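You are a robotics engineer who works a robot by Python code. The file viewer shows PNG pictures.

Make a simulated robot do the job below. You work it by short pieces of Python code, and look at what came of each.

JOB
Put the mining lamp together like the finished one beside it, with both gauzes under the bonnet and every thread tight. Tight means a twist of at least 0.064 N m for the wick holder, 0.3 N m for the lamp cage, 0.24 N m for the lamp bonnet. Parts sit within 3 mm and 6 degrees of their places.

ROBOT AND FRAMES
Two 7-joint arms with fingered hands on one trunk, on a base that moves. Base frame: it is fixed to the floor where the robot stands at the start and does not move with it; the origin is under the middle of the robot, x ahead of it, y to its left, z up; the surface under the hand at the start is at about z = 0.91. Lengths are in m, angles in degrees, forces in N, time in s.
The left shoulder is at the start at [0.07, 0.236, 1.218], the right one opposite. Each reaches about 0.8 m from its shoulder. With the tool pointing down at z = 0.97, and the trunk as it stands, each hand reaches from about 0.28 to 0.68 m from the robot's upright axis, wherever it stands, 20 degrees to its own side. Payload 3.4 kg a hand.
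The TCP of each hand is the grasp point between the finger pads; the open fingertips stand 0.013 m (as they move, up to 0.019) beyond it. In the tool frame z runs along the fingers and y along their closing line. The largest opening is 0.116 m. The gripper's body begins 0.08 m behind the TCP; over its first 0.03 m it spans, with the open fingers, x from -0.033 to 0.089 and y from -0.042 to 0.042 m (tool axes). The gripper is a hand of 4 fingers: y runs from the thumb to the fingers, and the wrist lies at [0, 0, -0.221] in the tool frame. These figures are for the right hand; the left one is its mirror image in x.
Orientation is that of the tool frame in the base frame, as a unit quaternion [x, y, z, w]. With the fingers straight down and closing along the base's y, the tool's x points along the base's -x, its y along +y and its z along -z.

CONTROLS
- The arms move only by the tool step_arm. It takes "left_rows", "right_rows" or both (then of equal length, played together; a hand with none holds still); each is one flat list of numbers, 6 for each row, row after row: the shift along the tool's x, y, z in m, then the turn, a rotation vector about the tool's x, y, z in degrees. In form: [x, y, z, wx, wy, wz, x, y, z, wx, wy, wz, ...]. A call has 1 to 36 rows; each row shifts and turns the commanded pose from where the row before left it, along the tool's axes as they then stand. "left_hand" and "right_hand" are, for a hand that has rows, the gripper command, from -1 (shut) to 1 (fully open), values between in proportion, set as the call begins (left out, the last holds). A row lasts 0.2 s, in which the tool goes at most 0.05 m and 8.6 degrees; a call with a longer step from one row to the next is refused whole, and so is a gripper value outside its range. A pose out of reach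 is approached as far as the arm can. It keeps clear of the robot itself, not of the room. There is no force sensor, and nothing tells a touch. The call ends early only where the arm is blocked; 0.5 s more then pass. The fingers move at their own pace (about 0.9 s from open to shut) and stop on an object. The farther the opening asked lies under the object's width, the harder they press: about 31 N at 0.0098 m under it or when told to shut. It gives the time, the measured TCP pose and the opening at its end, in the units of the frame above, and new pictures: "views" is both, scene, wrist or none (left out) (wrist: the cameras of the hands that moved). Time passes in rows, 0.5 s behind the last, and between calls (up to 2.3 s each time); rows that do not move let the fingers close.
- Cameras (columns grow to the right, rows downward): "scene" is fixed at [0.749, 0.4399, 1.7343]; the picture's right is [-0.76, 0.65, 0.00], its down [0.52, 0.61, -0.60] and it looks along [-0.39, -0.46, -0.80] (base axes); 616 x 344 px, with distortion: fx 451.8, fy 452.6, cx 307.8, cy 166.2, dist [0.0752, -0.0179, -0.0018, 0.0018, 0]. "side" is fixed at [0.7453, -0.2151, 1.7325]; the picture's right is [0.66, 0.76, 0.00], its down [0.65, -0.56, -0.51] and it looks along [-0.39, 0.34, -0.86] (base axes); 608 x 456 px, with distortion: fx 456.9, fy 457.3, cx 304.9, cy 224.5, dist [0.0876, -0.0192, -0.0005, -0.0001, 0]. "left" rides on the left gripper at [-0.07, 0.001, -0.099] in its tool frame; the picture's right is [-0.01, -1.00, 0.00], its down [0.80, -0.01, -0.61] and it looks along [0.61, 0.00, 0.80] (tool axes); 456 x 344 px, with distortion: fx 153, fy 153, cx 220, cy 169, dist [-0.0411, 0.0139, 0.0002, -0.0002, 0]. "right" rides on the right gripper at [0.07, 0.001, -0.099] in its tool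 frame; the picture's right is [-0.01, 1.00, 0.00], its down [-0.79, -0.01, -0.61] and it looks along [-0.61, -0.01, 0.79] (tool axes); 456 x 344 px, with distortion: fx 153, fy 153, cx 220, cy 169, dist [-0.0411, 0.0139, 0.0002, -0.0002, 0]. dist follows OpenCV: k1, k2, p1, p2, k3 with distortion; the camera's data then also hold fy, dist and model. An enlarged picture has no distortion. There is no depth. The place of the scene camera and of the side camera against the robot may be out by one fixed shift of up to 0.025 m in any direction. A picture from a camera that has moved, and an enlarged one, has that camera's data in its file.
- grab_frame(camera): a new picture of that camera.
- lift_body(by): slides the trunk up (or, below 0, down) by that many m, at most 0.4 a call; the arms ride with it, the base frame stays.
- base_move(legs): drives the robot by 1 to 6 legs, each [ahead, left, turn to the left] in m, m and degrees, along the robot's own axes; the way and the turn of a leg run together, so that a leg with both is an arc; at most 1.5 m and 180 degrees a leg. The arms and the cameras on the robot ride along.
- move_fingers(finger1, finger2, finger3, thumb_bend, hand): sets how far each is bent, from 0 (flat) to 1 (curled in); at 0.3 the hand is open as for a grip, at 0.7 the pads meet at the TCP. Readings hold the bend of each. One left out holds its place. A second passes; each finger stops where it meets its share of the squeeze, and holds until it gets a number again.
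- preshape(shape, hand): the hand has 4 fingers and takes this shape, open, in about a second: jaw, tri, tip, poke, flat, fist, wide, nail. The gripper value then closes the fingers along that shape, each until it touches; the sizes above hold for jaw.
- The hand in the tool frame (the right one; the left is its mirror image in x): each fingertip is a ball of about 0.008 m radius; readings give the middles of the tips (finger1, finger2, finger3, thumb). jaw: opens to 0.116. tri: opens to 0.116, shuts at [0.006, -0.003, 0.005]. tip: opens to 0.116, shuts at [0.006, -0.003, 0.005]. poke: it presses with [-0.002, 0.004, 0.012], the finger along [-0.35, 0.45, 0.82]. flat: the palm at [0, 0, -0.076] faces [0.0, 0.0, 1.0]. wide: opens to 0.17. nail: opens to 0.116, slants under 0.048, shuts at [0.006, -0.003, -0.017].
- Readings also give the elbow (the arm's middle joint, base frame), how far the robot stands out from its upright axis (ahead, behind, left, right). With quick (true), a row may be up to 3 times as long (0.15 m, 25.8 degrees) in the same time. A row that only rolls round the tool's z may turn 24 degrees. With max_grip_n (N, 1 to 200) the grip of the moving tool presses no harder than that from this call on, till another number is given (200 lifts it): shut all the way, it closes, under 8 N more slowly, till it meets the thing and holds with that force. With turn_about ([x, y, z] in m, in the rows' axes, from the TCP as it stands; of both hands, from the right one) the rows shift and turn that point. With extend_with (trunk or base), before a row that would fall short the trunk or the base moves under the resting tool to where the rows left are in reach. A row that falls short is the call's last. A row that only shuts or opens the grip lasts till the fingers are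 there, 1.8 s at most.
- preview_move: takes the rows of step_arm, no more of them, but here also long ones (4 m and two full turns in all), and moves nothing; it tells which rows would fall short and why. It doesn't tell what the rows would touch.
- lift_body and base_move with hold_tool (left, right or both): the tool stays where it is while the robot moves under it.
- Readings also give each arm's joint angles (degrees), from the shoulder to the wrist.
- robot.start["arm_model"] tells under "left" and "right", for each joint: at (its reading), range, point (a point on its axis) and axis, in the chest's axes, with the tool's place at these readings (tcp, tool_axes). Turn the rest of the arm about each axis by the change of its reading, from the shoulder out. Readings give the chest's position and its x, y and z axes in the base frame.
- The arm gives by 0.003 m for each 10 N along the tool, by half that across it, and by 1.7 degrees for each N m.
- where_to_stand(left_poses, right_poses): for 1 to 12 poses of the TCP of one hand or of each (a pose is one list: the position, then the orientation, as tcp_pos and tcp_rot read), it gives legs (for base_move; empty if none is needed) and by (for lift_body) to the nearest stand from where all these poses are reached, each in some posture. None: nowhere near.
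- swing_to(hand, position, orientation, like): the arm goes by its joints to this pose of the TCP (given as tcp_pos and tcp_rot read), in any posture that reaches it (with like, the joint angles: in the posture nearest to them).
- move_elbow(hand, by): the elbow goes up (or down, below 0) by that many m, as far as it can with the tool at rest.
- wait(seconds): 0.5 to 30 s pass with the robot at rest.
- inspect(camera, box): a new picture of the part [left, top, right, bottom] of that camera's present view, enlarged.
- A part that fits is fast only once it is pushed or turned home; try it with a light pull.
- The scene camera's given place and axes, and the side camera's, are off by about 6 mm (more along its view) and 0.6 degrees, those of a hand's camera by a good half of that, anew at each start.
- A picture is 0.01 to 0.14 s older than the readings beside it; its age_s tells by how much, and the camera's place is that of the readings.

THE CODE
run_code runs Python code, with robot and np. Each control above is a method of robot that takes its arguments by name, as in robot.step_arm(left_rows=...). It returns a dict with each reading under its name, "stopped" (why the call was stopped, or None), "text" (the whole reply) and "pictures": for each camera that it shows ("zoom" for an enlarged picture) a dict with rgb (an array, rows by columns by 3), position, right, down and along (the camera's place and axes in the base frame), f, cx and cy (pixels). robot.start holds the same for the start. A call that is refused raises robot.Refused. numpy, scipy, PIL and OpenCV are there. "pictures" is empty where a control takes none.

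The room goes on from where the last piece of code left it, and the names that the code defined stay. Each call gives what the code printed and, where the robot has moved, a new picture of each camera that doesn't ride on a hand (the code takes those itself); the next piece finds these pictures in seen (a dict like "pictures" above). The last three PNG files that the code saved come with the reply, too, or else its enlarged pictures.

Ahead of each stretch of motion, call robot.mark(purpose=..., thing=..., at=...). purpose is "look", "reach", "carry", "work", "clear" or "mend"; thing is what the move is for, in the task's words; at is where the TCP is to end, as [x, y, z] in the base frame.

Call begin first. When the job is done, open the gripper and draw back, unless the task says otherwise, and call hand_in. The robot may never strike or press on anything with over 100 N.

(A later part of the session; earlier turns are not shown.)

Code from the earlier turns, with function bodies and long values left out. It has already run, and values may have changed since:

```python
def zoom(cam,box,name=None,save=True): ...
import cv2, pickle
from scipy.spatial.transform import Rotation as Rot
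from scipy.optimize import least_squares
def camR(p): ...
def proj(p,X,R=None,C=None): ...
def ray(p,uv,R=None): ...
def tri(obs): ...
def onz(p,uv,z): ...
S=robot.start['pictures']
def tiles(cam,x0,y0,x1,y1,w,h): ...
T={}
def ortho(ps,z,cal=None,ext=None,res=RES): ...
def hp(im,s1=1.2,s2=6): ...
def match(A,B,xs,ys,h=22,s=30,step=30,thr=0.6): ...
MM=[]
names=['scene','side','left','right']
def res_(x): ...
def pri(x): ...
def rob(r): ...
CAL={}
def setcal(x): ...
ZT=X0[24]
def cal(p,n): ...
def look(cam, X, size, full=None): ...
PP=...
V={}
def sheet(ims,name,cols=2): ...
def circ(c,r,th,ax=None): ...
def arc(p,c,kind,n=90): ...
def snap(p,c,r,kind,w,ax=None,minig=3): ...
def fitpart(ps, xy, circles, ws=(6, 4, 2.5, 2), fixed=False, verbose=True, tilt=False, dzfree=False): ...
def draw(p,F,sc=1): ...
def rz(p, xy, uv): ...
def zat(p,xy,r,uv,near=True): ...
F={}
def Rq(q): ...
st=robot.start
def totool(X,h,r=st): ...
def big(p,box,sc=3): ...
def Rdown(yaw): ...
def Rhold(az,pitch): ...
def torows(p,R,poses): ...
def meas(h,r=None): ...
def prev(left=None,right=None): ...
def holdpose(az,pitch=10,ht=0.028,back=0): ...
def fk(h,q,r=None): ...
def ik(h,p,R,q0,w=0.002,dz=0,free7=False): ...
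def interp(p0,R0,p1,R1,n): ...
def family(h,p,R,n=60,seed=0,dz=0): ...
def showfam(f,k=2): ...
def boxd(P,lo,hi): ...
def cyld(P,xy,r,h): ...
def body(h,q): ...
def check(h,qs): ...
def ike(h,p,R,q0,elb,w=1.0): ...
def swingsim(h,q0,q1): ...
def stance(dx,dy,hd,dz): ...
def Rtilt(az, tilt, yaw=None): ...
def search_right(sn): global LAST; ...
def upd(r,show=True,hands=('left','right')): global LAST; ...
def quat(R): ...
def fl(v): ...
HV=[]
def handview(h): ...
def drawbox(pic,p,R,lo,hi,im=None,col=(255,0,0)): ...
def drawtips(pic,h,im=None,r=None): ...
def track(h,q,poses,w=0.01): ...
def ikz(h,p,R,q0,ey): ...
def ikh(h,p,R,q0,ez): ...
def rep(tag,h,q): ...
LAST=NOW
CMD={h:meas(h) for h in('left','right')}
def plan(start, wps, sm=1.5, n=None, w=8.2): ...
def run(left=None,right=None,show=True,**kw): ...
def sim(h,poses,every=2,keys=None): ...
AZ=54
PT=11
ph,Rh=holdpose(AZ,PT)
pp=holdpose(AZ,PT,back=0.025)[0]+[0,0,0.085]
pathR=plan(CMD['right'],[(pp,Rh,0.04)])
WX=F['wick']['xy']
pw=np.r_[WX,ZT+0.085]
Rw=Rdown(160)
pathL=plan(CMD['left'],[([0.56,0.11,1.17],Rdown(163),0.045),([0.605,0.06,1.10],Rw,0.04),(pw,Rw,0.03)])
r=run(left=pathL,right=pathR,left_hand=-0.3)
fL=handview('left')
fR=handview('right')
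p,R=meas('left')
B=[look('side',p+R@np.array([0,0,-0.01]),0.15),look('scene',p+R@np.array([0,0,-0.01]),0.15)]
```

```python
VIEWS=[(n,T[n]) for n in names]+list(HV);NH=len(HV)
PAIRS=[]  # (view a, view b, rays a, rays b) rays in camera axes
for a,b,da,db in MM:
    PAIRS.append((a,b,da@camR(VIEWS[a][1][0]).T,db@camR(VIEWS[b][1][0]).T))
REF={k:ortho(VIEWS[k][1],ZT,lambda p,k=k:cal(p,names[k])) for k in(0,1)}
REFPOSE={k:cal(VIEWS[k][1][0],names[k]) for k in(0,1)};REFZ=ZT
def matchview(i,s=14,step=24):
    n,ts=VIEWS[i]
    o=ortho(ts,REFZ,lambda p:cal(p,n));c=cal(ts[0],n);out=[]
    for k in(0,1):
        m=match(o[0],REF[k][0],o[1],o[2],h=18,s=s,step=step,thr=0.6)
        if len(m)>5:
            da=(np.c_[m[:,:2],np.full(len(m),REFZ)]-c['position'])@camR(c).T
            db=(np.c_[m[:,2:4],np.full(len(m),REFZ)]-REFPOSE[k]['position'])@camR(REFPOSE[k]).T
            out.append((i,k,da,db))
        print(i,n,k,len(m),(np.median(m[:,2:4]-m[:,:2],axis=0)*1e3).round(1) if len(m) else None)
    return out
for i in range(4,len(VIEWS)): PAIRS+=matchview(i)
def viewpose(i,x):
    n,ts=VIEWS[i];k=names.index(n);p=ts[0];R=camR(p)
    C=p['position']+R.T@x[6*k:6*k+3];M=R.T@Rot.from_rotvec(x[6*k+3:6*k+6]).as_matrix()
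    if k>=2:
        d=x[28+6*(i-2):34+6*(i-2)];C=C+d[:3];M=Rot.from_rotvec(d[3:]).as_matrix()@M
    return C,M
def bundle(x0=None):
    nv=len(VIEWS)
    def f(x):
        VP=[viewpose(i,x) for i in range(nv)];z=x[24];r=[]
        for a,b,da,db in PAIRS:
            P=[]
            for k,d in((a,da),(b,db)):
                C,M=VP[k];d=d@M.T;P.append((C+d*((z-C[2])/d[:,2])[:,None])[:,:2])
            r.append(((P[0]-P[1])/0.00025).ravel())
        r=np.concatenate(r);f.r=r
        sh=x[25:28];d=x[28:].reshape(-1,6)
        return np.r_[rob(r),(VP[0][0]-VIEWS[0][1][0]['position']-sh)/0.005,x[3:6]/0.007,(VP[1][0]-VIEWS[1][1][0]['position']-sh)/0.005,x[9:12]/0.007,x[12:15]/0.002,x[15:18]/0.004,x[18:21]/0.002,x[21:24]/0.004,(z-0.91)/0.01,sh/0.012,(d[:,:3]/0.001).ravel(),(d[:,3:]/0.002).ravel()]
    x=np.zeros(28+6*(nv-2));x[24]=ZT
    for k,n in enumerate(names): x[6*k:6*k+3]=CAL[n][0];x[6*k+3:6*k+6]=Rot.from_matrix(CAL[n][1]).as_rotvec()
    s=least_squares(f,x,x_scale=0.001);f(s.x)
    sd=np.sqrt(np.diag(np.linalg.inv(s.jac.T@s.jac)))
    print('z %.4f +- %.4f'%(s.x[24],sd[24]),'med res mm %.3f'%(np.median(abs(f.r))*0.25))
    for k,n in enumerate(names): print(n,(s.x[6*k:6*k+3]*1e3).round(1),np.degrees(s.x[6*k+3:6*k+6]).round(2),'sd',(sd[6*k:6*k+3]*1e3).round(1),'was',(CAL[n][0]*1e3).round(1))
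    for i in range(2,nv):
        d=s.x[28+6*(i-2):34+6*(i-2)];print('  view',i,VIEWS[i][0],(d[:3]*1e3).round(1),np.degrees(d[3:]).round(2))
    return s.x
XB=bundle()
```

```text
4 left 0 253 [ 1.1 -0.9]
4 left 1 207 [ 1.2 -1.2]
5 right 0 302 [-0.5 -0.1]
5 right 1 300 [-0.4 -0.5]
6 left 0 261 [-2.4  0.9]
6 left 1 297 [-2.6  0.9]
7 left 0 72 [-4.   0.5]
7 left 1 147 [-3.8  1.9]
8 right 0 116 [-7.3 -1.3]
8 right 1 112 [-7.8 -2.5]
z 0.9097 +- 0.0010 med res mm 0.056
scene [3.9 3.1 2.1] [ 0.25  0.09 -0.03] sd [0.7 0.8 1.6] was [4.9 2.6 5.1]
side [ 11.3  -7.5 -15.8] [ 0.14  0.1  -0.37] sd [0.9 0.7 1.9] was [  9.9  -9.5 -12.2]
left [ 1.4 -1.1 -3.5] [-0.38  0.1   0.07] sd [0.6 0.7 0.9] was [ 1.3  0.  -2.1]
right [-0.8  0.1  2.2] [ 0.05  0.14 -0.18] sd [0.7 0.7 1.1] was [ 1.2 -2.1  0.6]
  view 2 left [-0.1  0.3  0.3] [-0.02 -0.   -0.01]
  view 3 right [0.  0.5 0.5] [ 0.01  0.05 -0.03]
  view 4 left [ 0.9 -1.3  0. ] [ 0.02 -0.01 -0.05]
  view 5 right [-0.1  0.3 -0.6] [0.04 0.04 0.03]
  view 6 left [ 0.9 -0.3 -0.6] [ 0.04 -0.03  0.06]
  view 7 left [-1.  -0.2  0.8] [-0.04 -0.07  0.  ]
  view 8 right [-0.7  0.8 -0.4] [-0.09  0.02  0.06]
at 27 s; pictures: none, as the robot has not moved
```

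```python
def applycal(x):
    global ZT,REF,REFPOSE,REFZ
    for k,n in enumerate(names): CAL[n]=(x[6*k:6*k+3].copy(),Rot.from_rotvec(x[6*k+3:6*k+6]).as_matrix())
    ZT=x[24];REFZ=ZT
    REF={k:ortho(VIEWS[k][1],ZT,lambda p,k=k:cal(p,names[k])) for k in(0,1)}
    REFPOSE={k:cal(VIEWS[k][1][0],names[k]) for k in(0,1)}
applycal(XB)
def recal(p):
    q=cal(p['raw'],p['cam']);q['raw']=p['raw'];return q
MODEL={'vessel':[(67.5,7.6,'far'),(62.2,71.6,'far'),(63,64.2,'all'),(0,83.7,'near',1)],
'cage':[(95.4,49.1,'all'),(95.4,63.3,'all'),(87.9,87.5,'far'),(82.8,87.1,'near'),(0,87,'near',1)],
'ring':[(14.6,35.6,'all'),(14.6,45.3,'all'),(9.7,61.5,'all'),(0,61.5,'near',1)],
'glass':[(57,49.9,'all'),(57,59.6,'all'),(0,59.7,'near',1)],
'cu':[(77.7,32.9,'far'),(6.5,59.6,(-120,120))],
'bonnet':[(89.8,73.3,'far'),(90.8,74,'near'),(0,74,'near',1)],
'steel':[(84.5,36.8,'far'),(0.3,59.5,(-110,110))],
'wick':[(30.5,5.8,'all'),(11.5,23.4,(-130,130)),(0,23.7,'near',1)]}
def circles(k,z0,sel=None):
    return [(z0+c[0]/1e3,c[1]/2e3)+tuple(c[2:]) for i,c in enumerate(MODEL[k]) if sel is None or i in sel]
for k in MODEL:
    old=V[k][0];X=np.r_[F[k]['xy'],0.93];uv=proj(old,X)
    V[k]=[recal(p) for p in V[k]]
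    xy=onz(V[k][0],uv,0.93+ZT-0.9103)[0][:2]
    print(k,F[k]['xy']);F[k]=fitpart(V[k],xy,circles(k,ZT),ws=(4,3,2))
VX=F['vessel']['xy'].copy();WX=F['wick']['xy'].copy()
def locate(h,box=(0,0,456,258),s=14,verbose=True):
    # true pose of the hand in the calibrated frame, from its camera and the counter's speckle
    l,t,r_,b=box
    ts=tiles(h,l,t,r_,b,152,115);c=cal(ts[0],h);o=ortho(ts,REFZ,lambda p:cal(p,h));A=[];Bq=[]
    for k in(0,1):
        m=match(o[0],REF[k][0],o[1],o[2],h=18,s=s,step=18,thr=0.6)
        A.append(np.c_[m[:,:2],np.full(len(m),REFZ)]-c['position']);Bq.append(m[:,2:4])
    A=np.vstack(A);Bq=np.vstack(Bq)
    def f(x):
        C=c['position']+x[:3];d=Rot.from_rotvec(x[3:]).apply(A)
        return np.r_[rob(((C+d*((REFZ-C[2])/d[:,2])[:,None])[:,:2]-Bq).ravel()/0.00025),x[:3]/0.0015,x[3:]/0.003]
    x=least_squares(f,np.zeros(6),x_scale=1e-3).x
    dR=Rot.from_rotvec(x[3:]).as_matrix();p,R=meas(h)
    pt=c['position']+x[:3]+dR@(p-c['position']);Rt=dR@R
    if verbose: print('locate',h,'n',len(A),'true-meas mm',((pt-p)*1e3).round(1),'true-cmd mm',((pt-CMD[h][0])*1e3).round(1),'deg',np.degrees(Rot.from_matrix(Rt@CMD[h][1].T).as_rotvec()).round(2))
    return pt,Rt
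TL=locate('left');TR=locate('right')
def handpic(h,box,true=None):
    raw=zoom(h,box);q=cal(raw,h)
    if true is not None:
        p,R=meas(h);dR=true[1]@R.T
        q['position']=true[0]+dR@(q['position']-p)
        for k in('right','down','along'): q[k]=dR@q[k]
    return q
a=handpic('left',[160,105,280,195]);b=handpic('right',[105,115,345,295])
p,R=meas('left')
f=fitpart([handpic('left',[180,100,256,158],TL)],WX,circles('wick',ZT),fixed=True,ws=(8,4,2));print(WX)
sheet([cv2.resize(drawtips(a,'left'),None,fx=2,fy=2),cv2.resize(drawtips(b,'right'),None,fx=2,fy=2)],'a.png')
```

```text
vessel [0.4207 0.092 ]
xy [0.4228 0.0911] tilt [0. 0.] dz -0.0000 med px 0.26 n 423 inl 0.88
   z 0.9774 (h 67.6) dia 7.6 far
   z 0.9721 (h 62.4) dia 71.8 far
   z 0.9729 (h 63.1) dia 64.5 all
   z 0.9097 (h 0.0) dia 84.0 near
cage [0.4444 0.304 ]
xy [0.4461 0.3039] tilt [-0.  0.] dz 0.0000 med px 0.24 n 552 inl 0.91
   z 1.0054 (h 95.7) dia 49.3 all
   z 1.0054 (h 95.7) dia 63.4 all
   z 0.9979 (h 88.2) dia 87.7 far
   z 0.9928 (h 83.1) dia 87.4 near
   z 0.9097 (h -0.0) dia 87.3 near
ring [0.6363 0.1538]
xy [0.6389 0.1535] tilt [-0. -0.] dz 0.0000 med px 0.22 n 602 inl 0.98
   z 0.9245 (h 14.7) dia 35.8 all
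   z 0.9243 (h 14.6) dia 45.5 all
   z 0.9195 (h 9.7) dia 61.7 all
   z 0.9097 (h 0.0) dia 61.3 near
glass [0.4031 0.1932]
xy [0.4049 0.1926] tilt [ 0. -0.] dz 0.0000 med px 0.31 n 391 inl 0.90
   z 0.9664 (h 56.7) dia 50.1 all
   z 0.9673 (h 57.6) dia 59.7 all
   z 0.9097 (h -0.0) dia 60.0 near
cu [0.3183 0.3134]
xy [0.3197 0.3131] tilt [ 0. -0.] dz -0.0000 med px 0.29 n 169 inl 0.90
   z 0.9875 (h 77.8) dia 33.3 far
   z 0.9164 (h 6.6) dia 59.7 (-120, 120)
bonnet [0.5345 0.135 ]
xy [0.5369 0.1345] tilt [ 0. -0.] dz 0.0000 med px 0.25 n 254 inl 0.93
   z 0.9998 (h 90.0) dia 73.6 far
   z 1.0008 (h 91.0) dia 74.2 near
   z 0.9097 (h 0.0) dia 74.2 near
steel [ 0.6366 -0.087 ]
xy [ 0.6398 -0.0881] tilt [0. 0.] dz 0.0000 med px 0.37 n 170 inl 0.86
   z 0.9943 (h 84.6) dia 37.0 far
   z 0.9097 (h 0.0) dia 59.6 (-110, 110)
wick [0.6112 0.0591]
xy [0.614  0.0585] tilt [-0. -0.] dz -0.0000 med px 0.25 n 337 inl 0.94
   z 0.9403 (h 30.6) dia 5.8 all
   z 0.9212 (h 11.5) dia 23.5 (-130, 130)
   z 0.9097 (h -0.0) dia 23.8 near
locate left n 395 true-meas mm [-0.9 -0.3  0.9] true-cmd mm [ 0.8  0.  -0.2] deg [-0.    0.15 -0.04]
locate right n 488 true-meas mm [-0.8  0.6 -0.6] true-cmd mm [-4.9 -0.  -0.4] deg [-0.22  0.25  0.34]
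xy [0.6143 0.0585] tilt [0. 0.] dz 0.0000 med px 0.53 n 162 inl 0.81
[0.614  0.0585]
at 27 s; pictures: a.png
```

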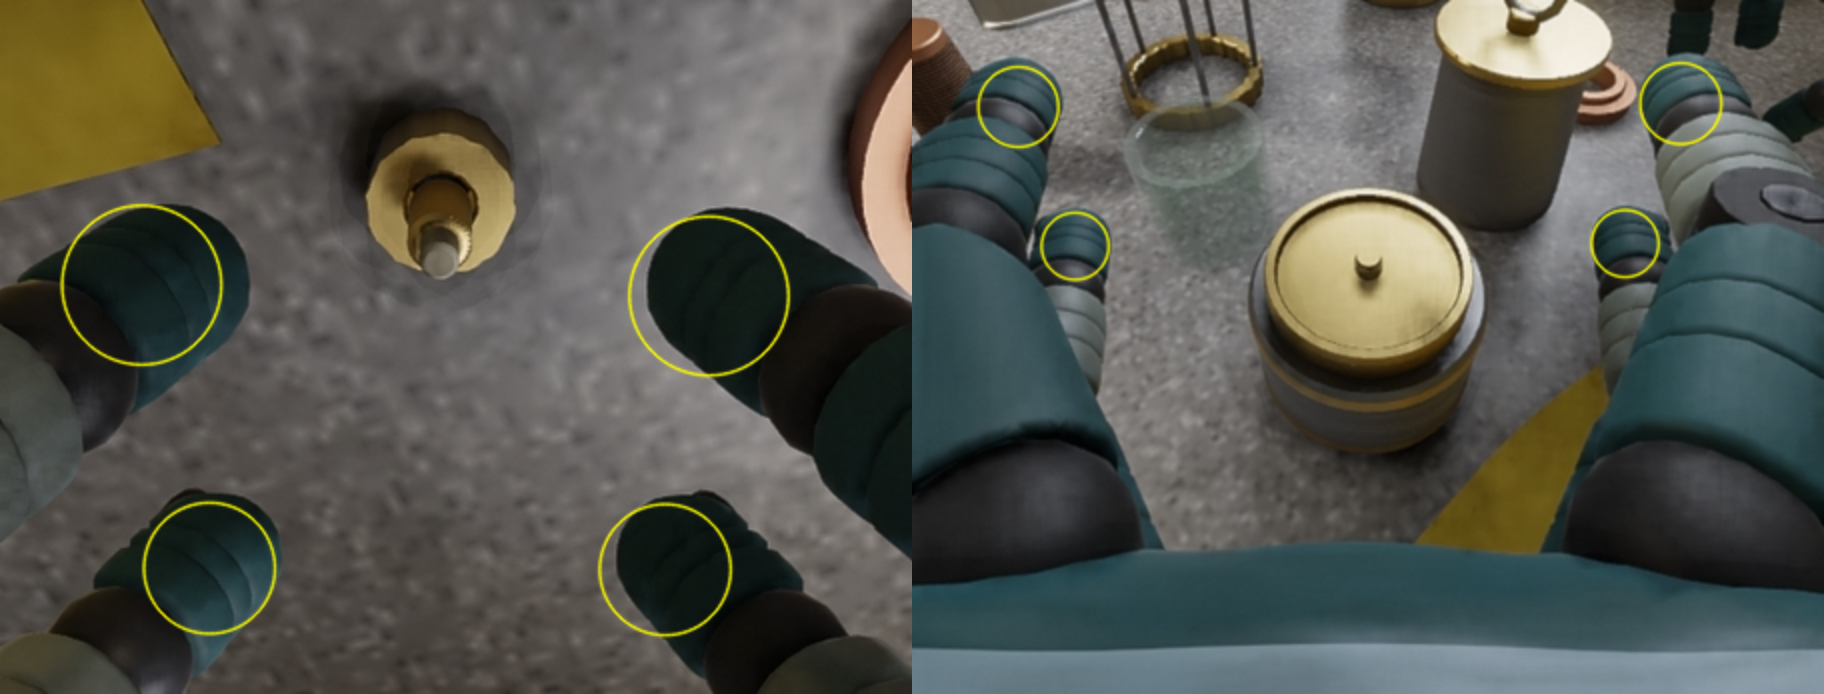

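```python
def camintool(pic,h,r):
    p,R=meas(h,r);return R.T@(pic['position']-p),camR(pic)@R
for h in('left','right'):
    c,M=camintool(S[h],h,st);print('start',h,c,M.round(4).tolist())
for i in range(2):
  for h in('left','right'):
    g=robot.grab_frame(camera=h)
    c,M=camintool(g['pictures'][h],h,LAST);print('now',h,g['pictures'][h]['position'],c,M.round(4).tolist())
print(g['text'],g.keys())
print(HV[-2][1][0]['position'],HV[-2][1][-1]['position'],a['position'])
```

```text
start left [-0.0688  0.0007 -0.0979] [[-0.0105, -0.9999, 0.0014], [0.7956, -0.0092, -0.6058], [0.6057, -0.0052, 0.7956]]
start right [ 0.0704  0.001  -0.0969] [[-0.0066, 1.0, -0.0011], [-0.7925, -0.0059, -0.6099], [-0.6099, -0.0031, 0.7925]]
now left [0.5468 0.084  1.0922] [-0.0709 -0.0004 -0.0977] [[-0.008, -1.0, 0.0001], [0.7954, -0.0064, -0.6061], [0.6061, -0.0048, 0.7954]]
now right [ 0.3521 -0.0005  1.1323] [ 0.0708  0.0012 -0.0988] [[-0.0098, 0.9999, -0.0025], [-0.7958, -0.0094, -0.6055], [-0.6055, -0.0039, 0.7959]]
now left [0.5468 0.084  1.0922] [-0.0709 -0.0004 -0.0977] [[-0.008, -1.0, 0.0001], [0.7954, -0.0064, -0.6061], [0.6061, -0.0048, 0.7954]]
now right [ 0.3521 -0.0005  1.1323] [ 0.0708  0.0012 -0.0988] [[-0.0098, 0.9999, -0.0025], [-0.7958, -0.0094, -0.6055], [-0.6055, -0.0039, 0.7959]]
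taken dict_keys(['stopped', 'text', 'taken', 'pictures'])
[0.5468 0.084  1.0922] [0.5468 0.084  1.0922] [0.5444 0.0863 1.0943]
at 27 s; pictures: none, as the robot has not moved
```

```python
def orth(M):
    U,_,Vt=np.linalg.svd(np.array(M,float));return U@Vt
MNT={'left':(np.array([-0.07,0.0008,-0.0987]),orth([[-0.009,-1,0.0007],[0.7955,-0.0078,-0.606],[0.606,-0.005,0.7955]])),
     'right':(np.array([0.07,0.0008,-0.0987]),orth([[-0.009,1,-0.0012],[-0.795,-0.0078,-0.6066],[-0.6066,-0.004,0.795]]))}
def posecam(raw,h,p,R):
    # the picture with the camera placed for the tool pose p,R
    q=dict(raw);c,M=MNT[h];q['position']=p+R@c;q['right'],q['down'],q['along']=M@R.T
    return cal(q,h)
def handpic(h,box,pose=None):
    return posecam(zoom(h,box),h,*(pose or CMD[h]))
def locate(h,box=(0,0,456,258),s=14,verbose=True,guess=None):
    p,R=guess or meas(h)
    ts=[posecam(t,h,p,R) for t in tiles(h,*box,152,115)];c=ts[0];o=ortho(ts,REFZ);A=[];Bq=[]
    for k in(0,1):
        m=match(o[0],REF[k][0],o[1],o[2],h=18,s=s,step=18,thr=0.6)
        A.append(np.c_[m[:,:2],np.full(len(m),REFZ)]-c['position']);Bq.append(m[:,2:4])
    A=np.vstack(A);Bq=np.vstack(Bq)
    def f(x):
        C=c['position']+x[:3];d=Rot.from_rotvec(x[3:]).apply(A)
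        return np.r_[rob(((C+d*((REFZ-C[2])/d[:,2])[:,None])[:,:2]-Bq).ravel()/0.00025),x[:3]/0.0015,x[3:]/0.003]
    x=least_squares(f,np.zeros(6),x_scale=1e-3).x
    dR=Rot.from_rotvec(x[3:]).as_matrix()
    pt=c['position']+x[:3]+dR@(p-c['position']);Rt=dR@R
    if verbose: print('locate',h,'n',len(A),pt,'true-meas mm',((pt-p)*1e3).round(1),'true-cmd mm',((pt-CMD[h][0])*1e3).round(1),'deg',np.degrees(Rot.from_matrix(Rt@CMD[h][1].T).as_rotvec()).round(2))
    return pt,Rt
CMD['left']=locate('left');CMD['right']=locate('right')
def drawtips(pic,h,pose=None):
    im=pic['rgb'].copy();p,R=pose or CMD[h]
    for t in LAST[h+'_fingertips']:
        X=p+R@np.array(t);uv=proj(pic,X)[0];rad=pic['f']*0.008/((X-pic['position'])@pic['along'])
        cv2.circle(im,(int(uv[0]*16),int(uv[1]*16)),int(rad*16),(255,255,0),1,cv2.LINE_AA,4)
    return im
a=handpic('left',[160,105,280,195]);p,R=CMD['left']
b=look('side',p+R@np.array([0,0,0.0]),0.08);c=look('side',CMD['right'][0],0.16)
sheet([drawtips(a,'left'),drawtips(b,'left'),drawtips(c,'right'),drawtips(handpic('right',[105,115,345,295]),'right')],'a.png')
TW=8
def Rlean(yaw,t=TW):   # hand leaning toward its camera side, so the far finger pair is higher
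    return Rtilt(yaw,-t,yaw)
PINCH=np.array([-0.0192,0,0.0045])
def pinchpose(X,yaw,t=TW,pt=None):
    R=Rlean(yaw,t);return np.array(X)-R@(PINCH if pt is None else pt),R
p,R=pinchpose(np.r_[WX,ZT+0.009],172)
print(p,R.round(3),p+R@np.array([0.019,0,0.005]),p+R@np.array([-0.07,0,-0.099]))
ph,Rh=holdpose(AZ,PT,ht=0.026)
print(prev(left=[(p+[0,0,0.04],R),(p,R)],right=[(ph+[0,0,0.03],Rh),(ph,Rh)])['text'])
```

```text
locate left n 400 [0.6116 0.0605 0.9942] true-meas mm [-1.3  1.1 -0. ] true-cmd mm [ 0.4  1.4 -1.1] deg [ 0.03  0.13 -0.1 ]
locate right n 497 [0.3991 0.0683 1.0439] true-meas mm [-0.4  0.6  0.3] true-cmd mm [-4.5 -0.1  0.5] deg [-0.13  0.23  0.26]
[0.6322 0.056  0.9259] [[ 0.981 -0.139  0.138]
 [-0.138 -0.99  -0.019]
 [ 0.139  0.    -0.99 ]] [0.6515 0.0532 0.9235] [0.5499 0.0675 1.0141]
every row is in reach
left fingertips at the last pose, as now bent (base frame): [[0.609, 0.029, 0.919], [0.647, 0.024, 0.924], [0.655, 0.08, 0.924], [0.617, 0.085, 0.919]]
right fingertips at the last pose, as now bent (base frame): [[0.481, 0.055, 0.975], [0.477, 0.049, 0.937], [0.371, 0.127, 0.937], [0.375, 0.133, 0.974]]
at 27 s; pictures: scene, side, a.png
```

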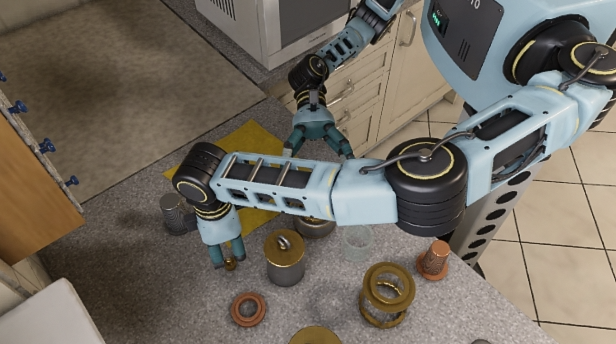

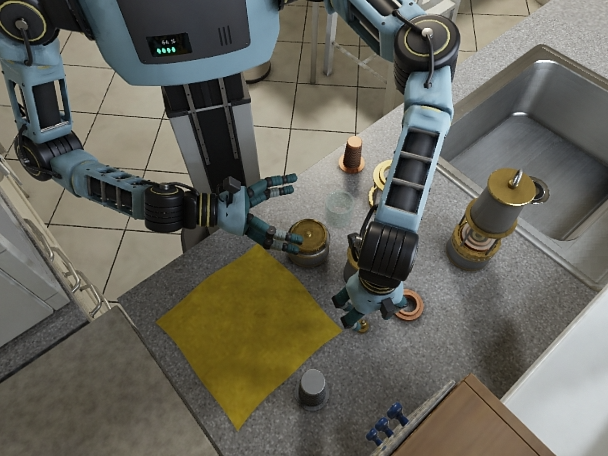

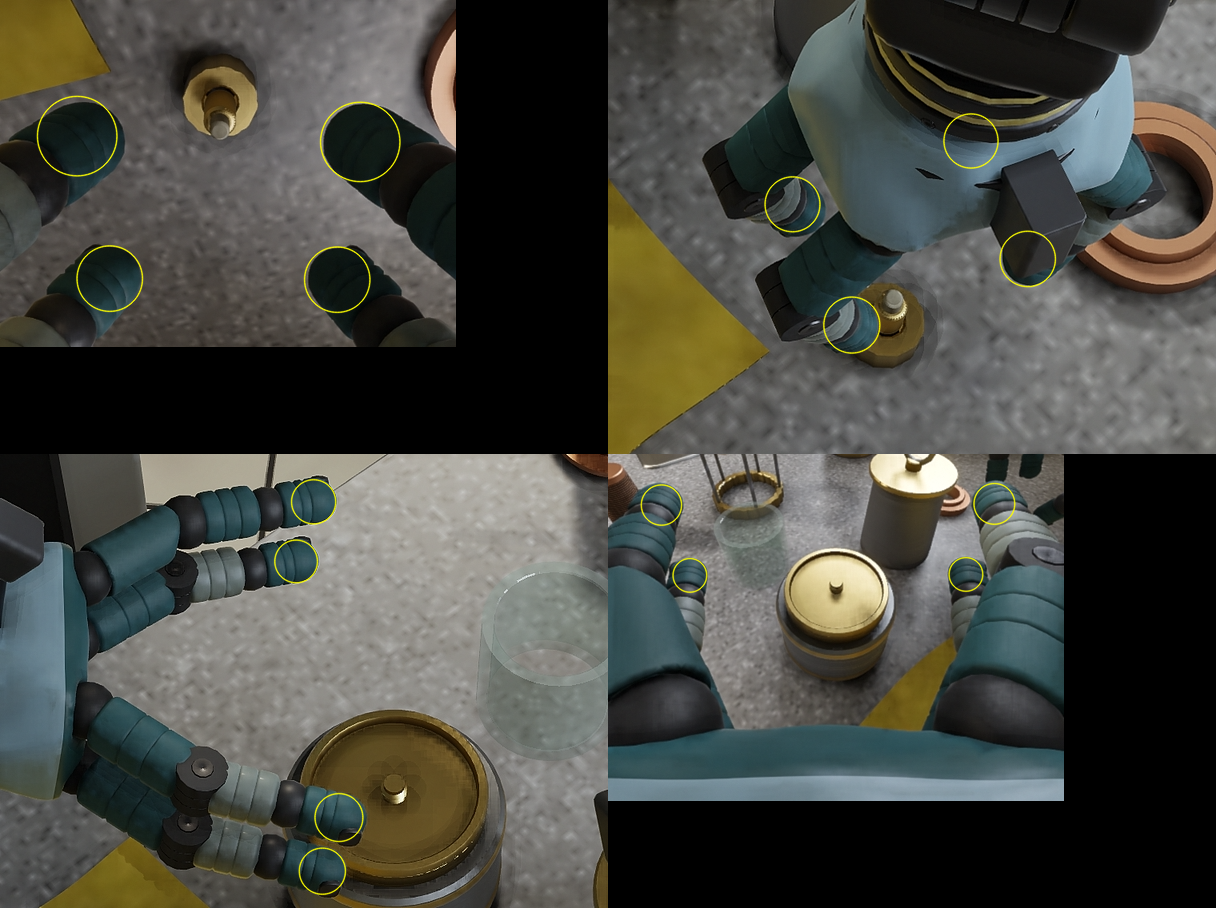

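```python
def holdpose(az,pitch=9,ht=0.029,back=0.004):
    R=Rhold(az,pitch)
    return np.r_[VX,ZT+ht]-R@np.array([-0.019,0,0.005])-back*np.r_[R[:2,2],0]/np.linalg.norm(R[:2,2]),R
AZ=50
ph,Rh=holdpose(AZ)
pathR=plan(CMD['right'],[(holdpose(AZ,back=0.012)[0]+[0,0,0.035],Rh,0.03),(ph,Rh,0.015)])
pk,Rk=pinchpose(np.r_[WX,ZT+0.009],172)
pathL=plan(CMD['left'],[(pk+[0,0,0.03],Rk,0.03),(pk,Rk,0.012)])
sim('right',pathR,3);sim('left',pathL,3)
pv=prev(left=pathL,right=pathR);print(pv['text'])
if 'every row is in reach' in pv['text']:
    robot.mark(purpose='reach',thing='wick holder',at=fl(pk))
    r=run(left=pathL,right=pathR)
    TL=locate('left');TR=locate('right')
    a=handpic('left',[160,105,280,195],TL);b=look('side',np.r_[VX,0.95],0.2);c=look('scene',np.r_[WX,0.92],0.08)
    sheet([drawtips(a,'left',TL),drawtips(b,'right',TR),drawtips(c,'left',TL),drawtips(handpic('right',[105,115,345,295],TR),'right',TR)],'a.png')
```

```text
0 [   7.   20.  -39.  110. -102.   42. -147.] elb [-0.017 -0.191  1.037] {'mw': 0.031, 'vessel': 0.035}
3 [   4.   14.  -39.   98.  -95.   36. -164.] elb [-0.019 -0.158  1.028] {'mw': 0.064, 'counter': 0.022, 'bonnet': 0.061, 'vessel': 0.013}
5 [   3.   12.  -39.   94.  -92.   36. -169.] elb [-0.017 -0.15   1.027] {'counter': 0.005, 'bonnet': 0.057, 'vessel': 0.013}
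0 [  89.   24. -106.   60.  -84.   74.  132.] elb [0.436 0.3   1.282] {'counter': 0.061, 'bonnet': 0.023, 'steel': 0.043}
3 [  84.   23. -109.   58.  -90.   65.  144.] elb [0.433 0.293 1.262] {'counter': 0.012, 'bonnet': 0.011, 'steel': 0.035}
5 [  83.   22. -109.   56.  -90.   64.  144.] elb [0.431 0.289 1.254] {'counter': -0.002, 'bonnet': 0.011, 'steel': 0.035}
every row is in reach
left fingertips at the last pose, as now bent (base frame): [[0.61, 0.029, 0.919], [0.647, 0.024, 0.924], [0.655, 0.08, 0.924], [0.617, 0.085, 0.919]]
right fingertips at the last pose, as now bent (base frame): [[0.477, 0.05, 0.977], [0.473, 0.045, 0.94], [0.372, 0.13, 0.939], [0.376, 0.135, 0.977]]
t 28.4 stopped: None
left [0.6319 0.0569 0.9271] yaw 172.2 z-axis [ 0.137 -0.015 -0.99 ] w 0.0411 q [83.1, 22.1, -108.9, 57.6, -90.9, 63.8, 145.2] elb [0.433, 0.2923, 1.2573]
right [0.4208 0.0877 0.9597] yaw -128.7 z-axis [ 0.637  0.756 -0.149] w 0.1159 q [3.5, 12.8, -40.0, 94.4, -91.3, 35.2, -170.1] elb [-0.018, -0.1553, 1.0296]
  left meas-cmd mm [-0.3  0.9  1.2] deg [ 0.22 -0.08 -0.17]
  right meas-cmd mm [1.8 1.2 1.4] deg [-0.12  0.41 -0.19]
locate left n 288 [0.6312 0.0556 0.9271] true-meas mm [-0.7 -1.3  0. ] true-cmd mm [-1.  -0.3  1.2] deg [0.2  0.01 0.14]
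locate right n 373 [0.4204 0.087  0.9592] true-meas mm [-0.4 -0.7 -0.5] true-cmd mm [1.4 0.5 1. ] deg [ 0.18 -0.38 -0.03]
at 28 s; pictures: scene, side, a.png
```

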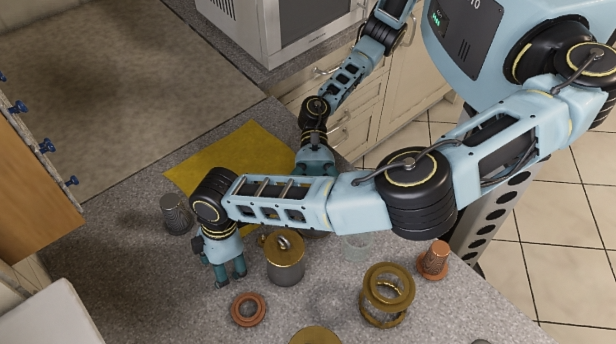

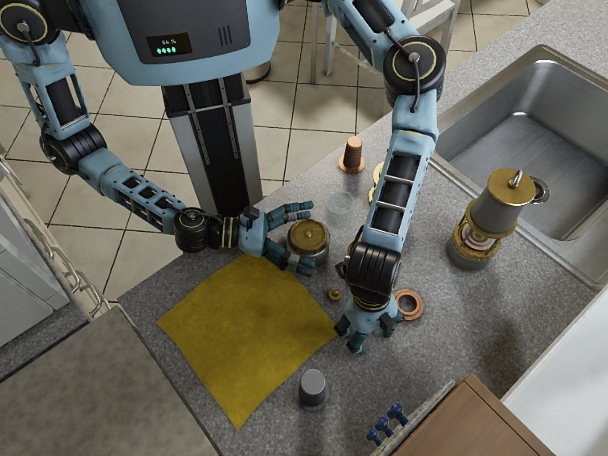

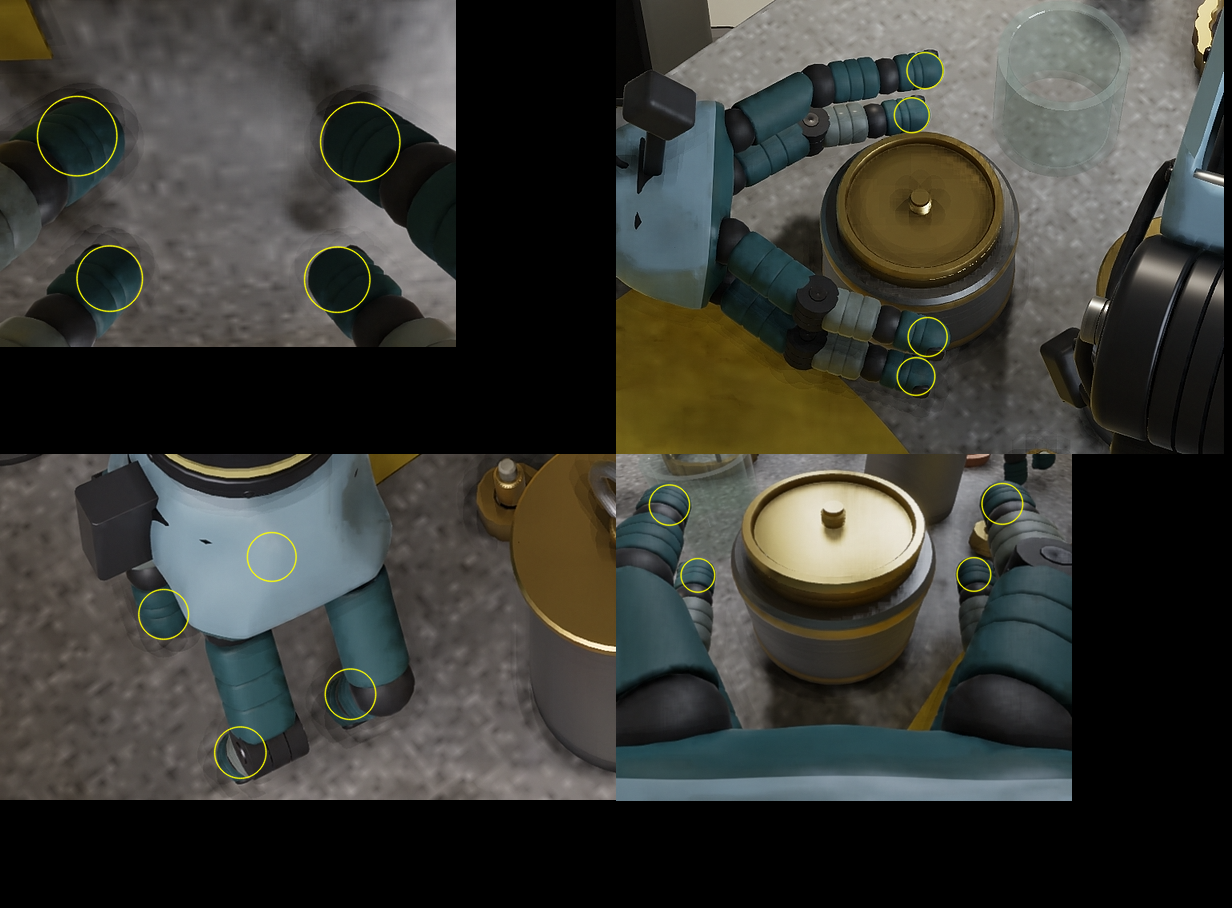

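```python
CMD['left']=TL;CMD['right']=TR
print(LAST['left_fingertips'],LAST['left_bend'])
sd=cal(robot.grab_frame(camera='side')['pictures']['side'],'side')
X=onz(sd,[(334,294)],ZT+0.012)[0];print(X)
w=[look('side',X,0.05),look('scene',X,0.05)]
F['wick']=fitpart(w[:1],X[:2],circles('wick',ZT),fixed=True,ws=(10,6,3,2));WX=F['wick']['xy'].copy()
full=robot.grab_frame(camera='left')['pictures']['left']
sheet([draw(w[0],F['wick']),draw(w[1],F['wick']),full['rgb'],robot.grab_frame(camera='right')['pictures']['right']['rgb']],'a.png')
for k,(x_,y_,z_,sz) in PP.items():
    if k in('wick',): continue
    ps=[look(c,np.r_[F[k]['xy'],z_],sz) for c in('side','scene')]
    print(k,F[k]['xy'],end=' ');fitpart(ps,F[k]['xy'],circles(k,ZT),fixed=True,ws=(4,2))
```

```text
[[-0.0197, 0.0292, 0.0042], [0.0192, 0.0274, 0.0054], [0.019, -0.0282, 0.0053], [-0.0192, -0.0278, 0.0036]] [0.56, 0.56, 0.56, 0.56]
[0.5346 0.0606 0.9217]
xy [0.5353 0.0625] tilt [0. 0.] dz -0.0000 med px 0.52 n 153 inl 0.86
vessel [0.4228 0.0911] xy [0.423  0.0912] tilt [ 0. -0.] dz -0.0000 med px 0.49 n 263 inl 0.83
ring [0.6389 0.1535] xy [0.6389 0.1535] tilt [-0.  0.] dz 0.0002 med px 0.26 n 559 inl 0.96
glass [0.4049 0.1926] xy [0.405  0.1927] tilt [-0. -0.] dz 0.0000 med px 0.51 n 323 inl 0.77
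cage [0.4461 0.3039] xy [0.4459 0.3038] tilt [-0.  0.] dz 0.0000 med px 0.47 n 359 inl 0.79
cu [0.3197 0.3131] xy [0.3197 0.3131] tilt [ 0. -0.] dz 0.0000 med px 0.50 n 173 inl 0.75
steel [ 0.6398 -0.0881] xy [ 0.6398 -0.0881] tilt [ 0. -0.] dz 0.0000 med px 0.29 n 167 inl 0.83
bonnet [0.5369 0.1345] xy [0.5368 0.1345] tilt [ 0. -0.] dz 0.0000 med px 0.30 n 171 inl 0.84
at 28 s; pictures: a.png
```

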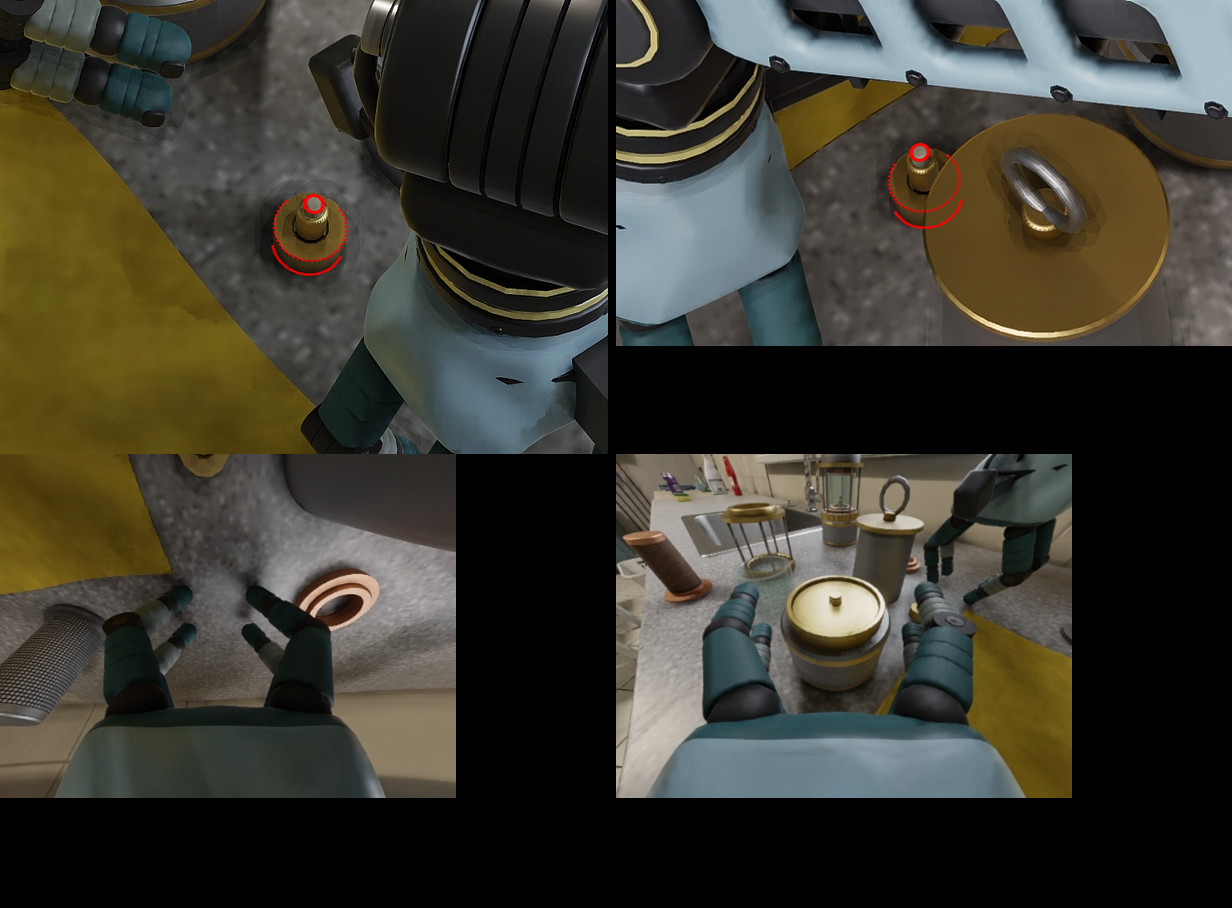

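```python
def onplane(pic,uv,pose,x):
    p,R=pose;d=ray(pic,uv)@R;o=R.T@(pic['position']-p)
    return o+d*((x-o[0])/d[:,0])[:,None]
print(onplane(b,[(735-616,232),(817-616,295),(928-616,337),(740-616,130),(820-616,82),(925-616,70)],TR,0.019))
print(onplane(handpic('left',[0,0,456,344]),[(122,168),(140,250),(178,140)],TL,-0.019))
BASE=np.array([0.029,-0.078]);L1,L2=0.049,0.047
def finger(x,y,z=0.005):
    s=np.sign(y);T_=np.array([abs(y),z]);d=np.linalg.norm(T_-BASE);u=(T_-BASE)/d
    a=(L1**2-L2**2+d*d)/(2*d);hh=np.sqrt(max(L1**2-a*a,0));K=BASE+a*u+hh*np.array([u[1],-u[0]])
    pts=[];rad=[]
    for t in np.linspace(0,1,6): q=BASE+(K-BASE)*t;pts.append([x,s*q[0],q[1]]);rad.append(0.012)
    for t in np.linspace(0,1,7)[1:]: q=K+(T_-K)*t;pts.append([x,s*q[0],q[1]]);rad.append(0.0105-0.0025*t)
    return pts,rad
print(finger(0,0.066)[0][5],finger(0,0.028)[0][5])
def handpts(h,p,R,yp,ym):
    # yp: half gap of the pair at tool +x, ym: of the pair at -x
    s=1 if h=='right' else -1;P=[];r=[]
    for x,y in((0.019,yp),(0.019,-yp),(-0.019,ym),(-0.019,-ym)):
        a,b_=finger(x,y);P+=a;r+=b_
    for x in(-0.019,0,0.019):
        for y in(-0.028,0,0.028):
            for z in(-0.09,-0.11): P.append([x,y,z]);r.append(0.014)
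    for z in(-0.14,-0.17): P.append([0,0,z]);r.append(0.035)
    P+=[[0.075*s,0,-0.107],[0.055*s,0,-0.113],[-0.04*s,0,-0.098],[-0.04*s,0,-0.114],[0,0,-0.221]];r+=[0.016,0.009,0.01,0.01,0.055]
    return p+np.array(P)@R.T,np.array(r)
def gap(A,B): return float((np.linalg.norm(A[0][:,None]-B[0][None],axis=2)-A[1][:,None]-B[1][None]).min())
def cylgap(A,xy,r,h): return float((cyld(A[0],xy,r,h)-A[1]).min())
BX=F['bonnet']['xy']
for up in(0.066,0.046):
  HR=handpts('right',*CMD['right'],up,0.05)
  for yaw in(-90,-80,-70,-65,-60,-55):
    out=[]
    for t in(0,4):
        R=Rlean(yaw,-t);p=np.r_[WX,ZT+0.009]-R@np.array([0.019,0,0.005]);A=handpts('left',p,R,0.024,0.024)
        out.append('t%d right %.3f bonnet %.3f ring %.3f vessel %.3f'%(t,gap(A,HR),cylgap(A,BX,0.037,0.092),cylgap(A,BX,0.02,0.145),cylgap(A,VX,0.042,0.063)))
    print(up,yaw,' | '.join(out))
```

```text
[[ 0.019   0.0229 -0.0762]
 [ 0.019   0.05   -0.0417]
 [ 0.019   0.0661  0.0042]
 [ 0.019  -0.027  -0.0756]
 [ 0.019  -0.0547 -0.0414]
 [ 0.019  -0.0652  0.0052]]
[[-0.019   0.0578 -0.0291]
 [-0.019   0.027  -0.0765]
 [-0.019   0.0327  0.0085]]
[0, np.float64(0.06206162647746319), np.float64(-0.04183470095983297)] [0, np.float64(0.05259162754529115), np.float64(-0.03505311292114107)]
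0.066 -90 t0 right 0.001 bonnet 0.014 ring 0.021 vessel 0.014 | t4 right 0.003 bonnet 0.010 ring 0.013 vessel 0.013
0.066 -80 t0 right -0.002 bonnet 0.015 ring 0.022 vessel 0.019 | t4 right -0.001 bonnet 0.010 ring 0.014 vessel 0.017
0.066 -70 t0 right -0.000 bonnet 0.016 ring 0.023 vessel 0.026 | t4 right -0.001 bonnet 0.011 ring 0.016 vessel 0.023
0.066 -65 t0 right 0.002 bonnet 0.016 ring 0.024 vessel 0.029 | t4 right 0.000 bonnet 0.010 ring 0.018 vessel 0.027
0.066 -60 t0 right 0.005 bonnet 0.013 ring 0.025 vessel 0.033 | t4 right 0.002 bonnet 0.007 ring 0.019 vessel 0.031
0.066 -55 t0 right 0.008 bonnet 0.009 ring 0.026 vessel 0.038 | t4 right 0.005 bonnet 0.005 ring 0.018 vessel 0.035
0.046 -90 t0 right 0.011 bonnet 0.014 ring 0.021 vessel 0.014 | t4 right 0.011 bonnet 0.010 ring 0.013 vessel 0.013
0.046 -80 t0 right 0.011 bonnet 0.015 ring 0.022 vessel 0.019 | t4 right 0.011 bonnet 0.010 ring 0.014 vessel 0.017
0.046 -70 t0 right 0.015 bonnet 0.016 ring 0.023 vessel 0.026 | t4 right 0.013 bonnet 0.011 ring 0.016 vessel 0.023
0.046 -65 t0 right 0.017 bonnet 0.016 ring 0.024 vessel 0.029 | t4 right 0.016 bonnet 0.010 ring 0.018 vessel 0.027
0.046 -60 t0 right 0.020 bonnet 0.013 ring 0.025 vessel 0.033 | t4 right 0.018 bonnet 0.007 ring 0.019 vessel 0.031
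0.046 -55 t0 right 0.023 bonnet 0.009 ring 0.026 vessel 0.038 | t4 right 0.021 bonnet 0.005 ring 0.018 vessel 0.035
at 28 s; pictures: 299_zoom.png
```

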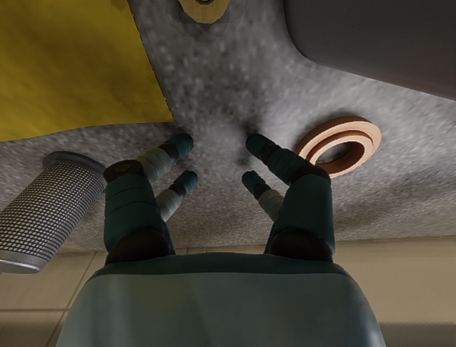

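```python
BASE=np.array([0.025,-0.076]);L1,L2=0.046,0.048
print(finger(0,0.066)[0][5],finger(0,0.028)[0][5])
rp=handpic('right',[230,10,330,100]);sb=look('side',np.r_[BX,1.02],0.06)
# the bonnet's ring: back-project on the vertical plane along x
def onvert(pic,uv,xy,az):
    n=np.array([-np.sin(az),np.cos(az),0]);d=ray(pic,uv);o=pic['position']
    return o+d*(((np.r_[xy,0]-o)@n)/(d@n))[:,None]
RING=np.array([[BX[0]+0.0155*np.cos(t),BX[1],ZT+0.118+0.0155*np.sin(t)] for t in np.linspace(0,6.28,24)])
im=rp['rgb'].copy()
for u in proj(rp,RING): cv2.circle(im,(int(u[0]),int(u[1])),2,(255,0,0),-1)
im2=V['bonnet'][0]['rgb'].copy()
for u in proj(V['bonnet'][0],RING): cv2.circle(im2,(int(u[0]),int(u[1])),2,(255,0,0),-1)
sheet([im,im2],'a.png')
def bongap(A):
    P,r=A;h=P[:,2]-ZT;rad=np.linalg.norm(P[:,:2]-BX,axis=1)
    body=np.hypot(np.maximum(rad-(0.037-0.004*np.clip(h,0,0.088)/0.088),0),np.maximum(h-0.09,0))
    cap=np.hypot(np.maximum(rad-0.037,0),np.maximum(abs(h-0.09)-0.003,0))
    return float((np.minimum(body,cap)-r).min()),gap(A,(RING,np.full(len(RING),0.003)))
for up in(0.066,0.046):
  HR=handpts('right',*CMD['right'],up,0.05)
  for yaw in(120,125,130,135,140):
    out=[]
    for t in(3,5):
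        p,R=pinchpose(np.r_[WX,ZT+0.009],yaw,t,np.array([-0.021,0,0.005]));A=handpts('left',p,R,0.024,0.024)
        out.append('t%d right %.3f bonnet %.3f ring %.3f'%(t,gap(A,HR),*bongap(A)))
    print(up,yaw,' | '.join(out))
```

```text
[0, np.float64(0.05590231959329273), np.float64(-0.04192586547314817)] [0, np.float64(0.05023478870137671), np.float64(-0.03753956007535963)]
0.066 120 t3 right 0.005 bonnet 0.009 ring 0.007 | t5 right 0.004 bonnet 0.007 ring 0.006
0.066 125 t3 right 0.008 bonnet 0.009 ring 0.012 | t5 right 0.007 bonnet 0.006 ring 0.011
0.066 130 t3 right 0.011 bonnet 0.007 ring 0.017 | t5 right 0.010 bonnet 0.004 ring 0.017
0.066 135 t3 right 0.015 bonnet 0.003 ring 0.022 | t5 right 0.013 bonnet 0.002 ring 0.022
0.066 140 t3 right 0.018 bonnet -0.001 ring 0.027 | t5 right 0.016 bonnet -0.003 ring 0.028
0.046 120 t3 right 0.023 bonnet 0.009 ring 0.007 | t5 right 0.022 bonnet 0.007 ring 0.006
0.046 125 t3 right 0.026 bonnet 0.009 ring 0.012 | t5 right 0.025 bonnet 0.006 ring 0.011
0.046 130 t3 right 0.029 bonnet 0.007 ring 0.017 | t5 right 0.028 bonnet 0.004 ring 0.017
0.046 135 t3 right 0.033 bonnet 0.003 ring 0.022 | t5 right 0.032 bonnet 0.002 ring 0.022
0.046 140 t3 right 0.037 bonnet -0.001 ring 0.027 | t5 right 0.035 bonnet -0.003 ring 0.028
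at 28 s; pictures: a.png
```

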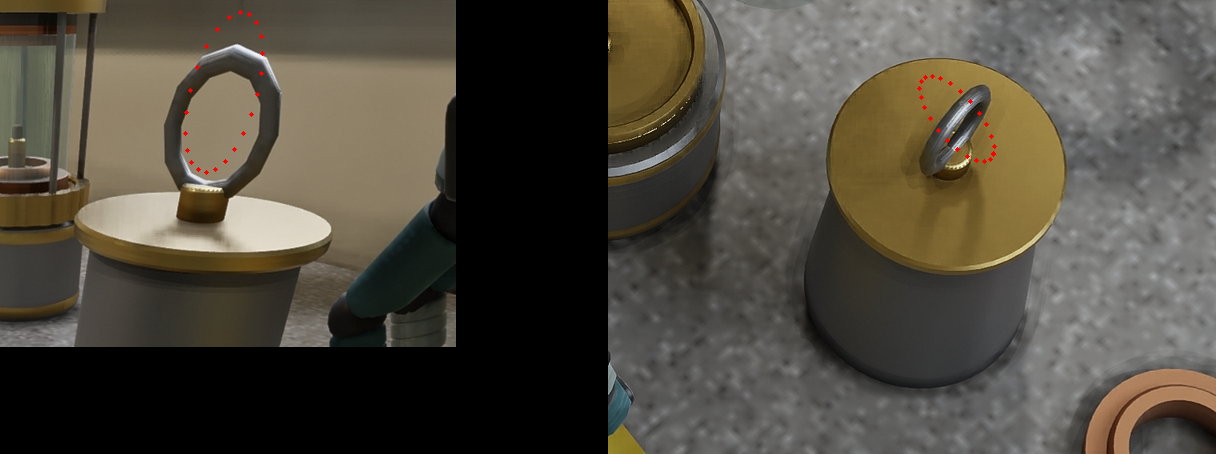

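```python
def ringpts(az,hc,R_):
    return np.array([[BX[0]+R_*np.cos(t)*np.cos(az),BX[1]+R_*np.cos(t)*np.sin(az),ZT+hc+R_*np.sin(t)] for t in np.linspace(0,6.28,60)])
obs=[(rp,[(236,58),(270,100),(174,140),(250,163),(200,75)]),(V['bonnet'][0],[(980-608,92),(931-608,160),(947-608,120)]),(V['bonnet'][1],[(903-616,90),(950-616,138),(930-616,102)])]
s=least_squares(lambda x:[np.linalg.norm(proj(p,ringpts(*x))-u,axis=1).min() for p,us in obs for u in us],[1.7,0.112,0.0145],x_scale=[1,.01,.01],diff_step=1e-2)
print(np.degrees(s.x[0]),s.x[1:],s.fun.round(1));RING=ringpts(*s.x)
robot.mark(purpose='reach',thing='mining lamp vessel',at=fl(CMD['right'][0]))
r=upd(robot.move_fingers(hand='right',finger1=0.42,finger2=0.7,finger3=0.7,thumb_bend=0.2),hands=('right',))
print(r['right_fingertips'],r['right_bend'])
def findvessel(sel=None,cams=('side','scene'),right=True):
    ps=[look(c,np.r_[VX,0.95],0.13) for c in cams]
    return ps,fitpart(ps,VX,circles('vessel',ZT,sel),fixed=True,ws=(6,3,2))
ps,f=findvessel(cams=('side',));print(VX)
HR=handpts('right',*CMD['right'],0.0486,0.05)
def wp(xy,h,yaw,t,v): return pinchpose(np.r_[xy,ZT+h],yaw,t,np.array([-0.02,0,0.005]))+(v,)
u=np.array([np.cos(np.radians(125)),np.sin(np.radians(125))])
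pathL=plan(CMD['left'],[wp([0.595,0.035],0.022,150,6,0.02),wp(WX-0.04*u,0.018,125,4,0.02),wp(WX-0.012*u,0.012,125,4,0.012),wp(WX,0.009,125,4,0.008)])
for p,R in pathL:
    A=handpts('left',p,R,0.025,0.025)
    print(p,'right %.3f bonnet %.3f ring %.3f holder %.3f steel %.3f'%(gap(A,HR),*bongap(A),min(cylgap(A,WX,0.012,0.0115),cylgap(A,WX,0.005,0.031)),cylgap(A,F['steel']['xy'],0.024,0.085)))
print(prev(left=pathL)['text'])
sheet([draw(ps[0],f)],'a.png',1)
```

```text
101.18825983103143 [0.1125 0.0129] [2.1 2.5 1.1 0.7 1.8 1.5 1.3 2.9 1.1 2.1 1.9]
t 29.7 stopped: None
right [0.4209 0.0875 0.9599] yaw -128.5 z-axis [ 0.638  0.755 -0.151] w 0.1098 q [3.7, 12.8, -40.1, 94.4, -91.3, 35.3, -170.0] elb [-0.0158, -0.1528, 1.0294]
[[0.0193, 0.0506, 0.0051], [-0.0189, 0.047, 0.0089], [-0.0185, -0.0486, 0.0086], [0.0186, -0.0748, 0.0007]] [0.41, 0.42, 0.41, 0.2]
xy [0.423  0.0912] tilt [ 0. -0.] dz 0.0000 med px 0.42 n 198 inl 0.88
[0.4228 0.0911]
[0.629  0.0523 0.9284] right 0.068 bonnet 0.021 ring 0.035 holder 0.058 steel 0.054
[0.6231 0.043  0.932 ] right 0.068 bonnet 0.023 ring 0.035 holder 0.054 steel 0.046
[0.6164 0.0326 0.936 ] right 0.070 bonnet 0.026 ring 0.035 holder 0.051 steel 0.040
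[0.6074 0.0248 0.9379] right 0.070 bonnet 0.028 ring 0.034 holder 0.046 steel 0.042
[0.595  0.0207 0.9369] right 0.067 bonnet 0.025 ring 0.031 holder 0.038 steel 0.053
[0.5821 0.0171 0.9355] right 0.064 bonnet 0.023 ring 0.028 holder 0.032 steel 0.065
[0.5706 0.0162 0.9339] right 0.057 bonnet 0.021 ring 0.026 holder 0.027 steel 0.069
[0.5631 0.0228 0.9317] right 0.047 bonnet 0.017 ring 0.021 holder 0.019 steel 0.076
[0.5568 0.0317 0.9294] right 0.038 bonnet 0.013 ring 0.019 holder 0.011 steel 0.085
[0.5516 0.0392 0.9273] right 0.030 bonnet 0.011 ring 0.019 holder 0.007 steel 0.093
[0.5478 0.0445 0.9257] right 0.025 bonnet 0.009 ring 0.021 holder 0.005 steel 0.099
[0.5465 0.0464 0.9251] right 0.023 bonnet 0.007 ring 0.022 holder 0.005 steel 0.101
every row is in reach
left fingertips at the last pose, as now bent (base frame): [[0.513, 0.045, 0.917], [0.535, 0.014, 0.92], [0.581, 0.046, 0.92], [0.559, 0.077, 0.918]]
at 30 s; pictures: scene, side, a.png
```

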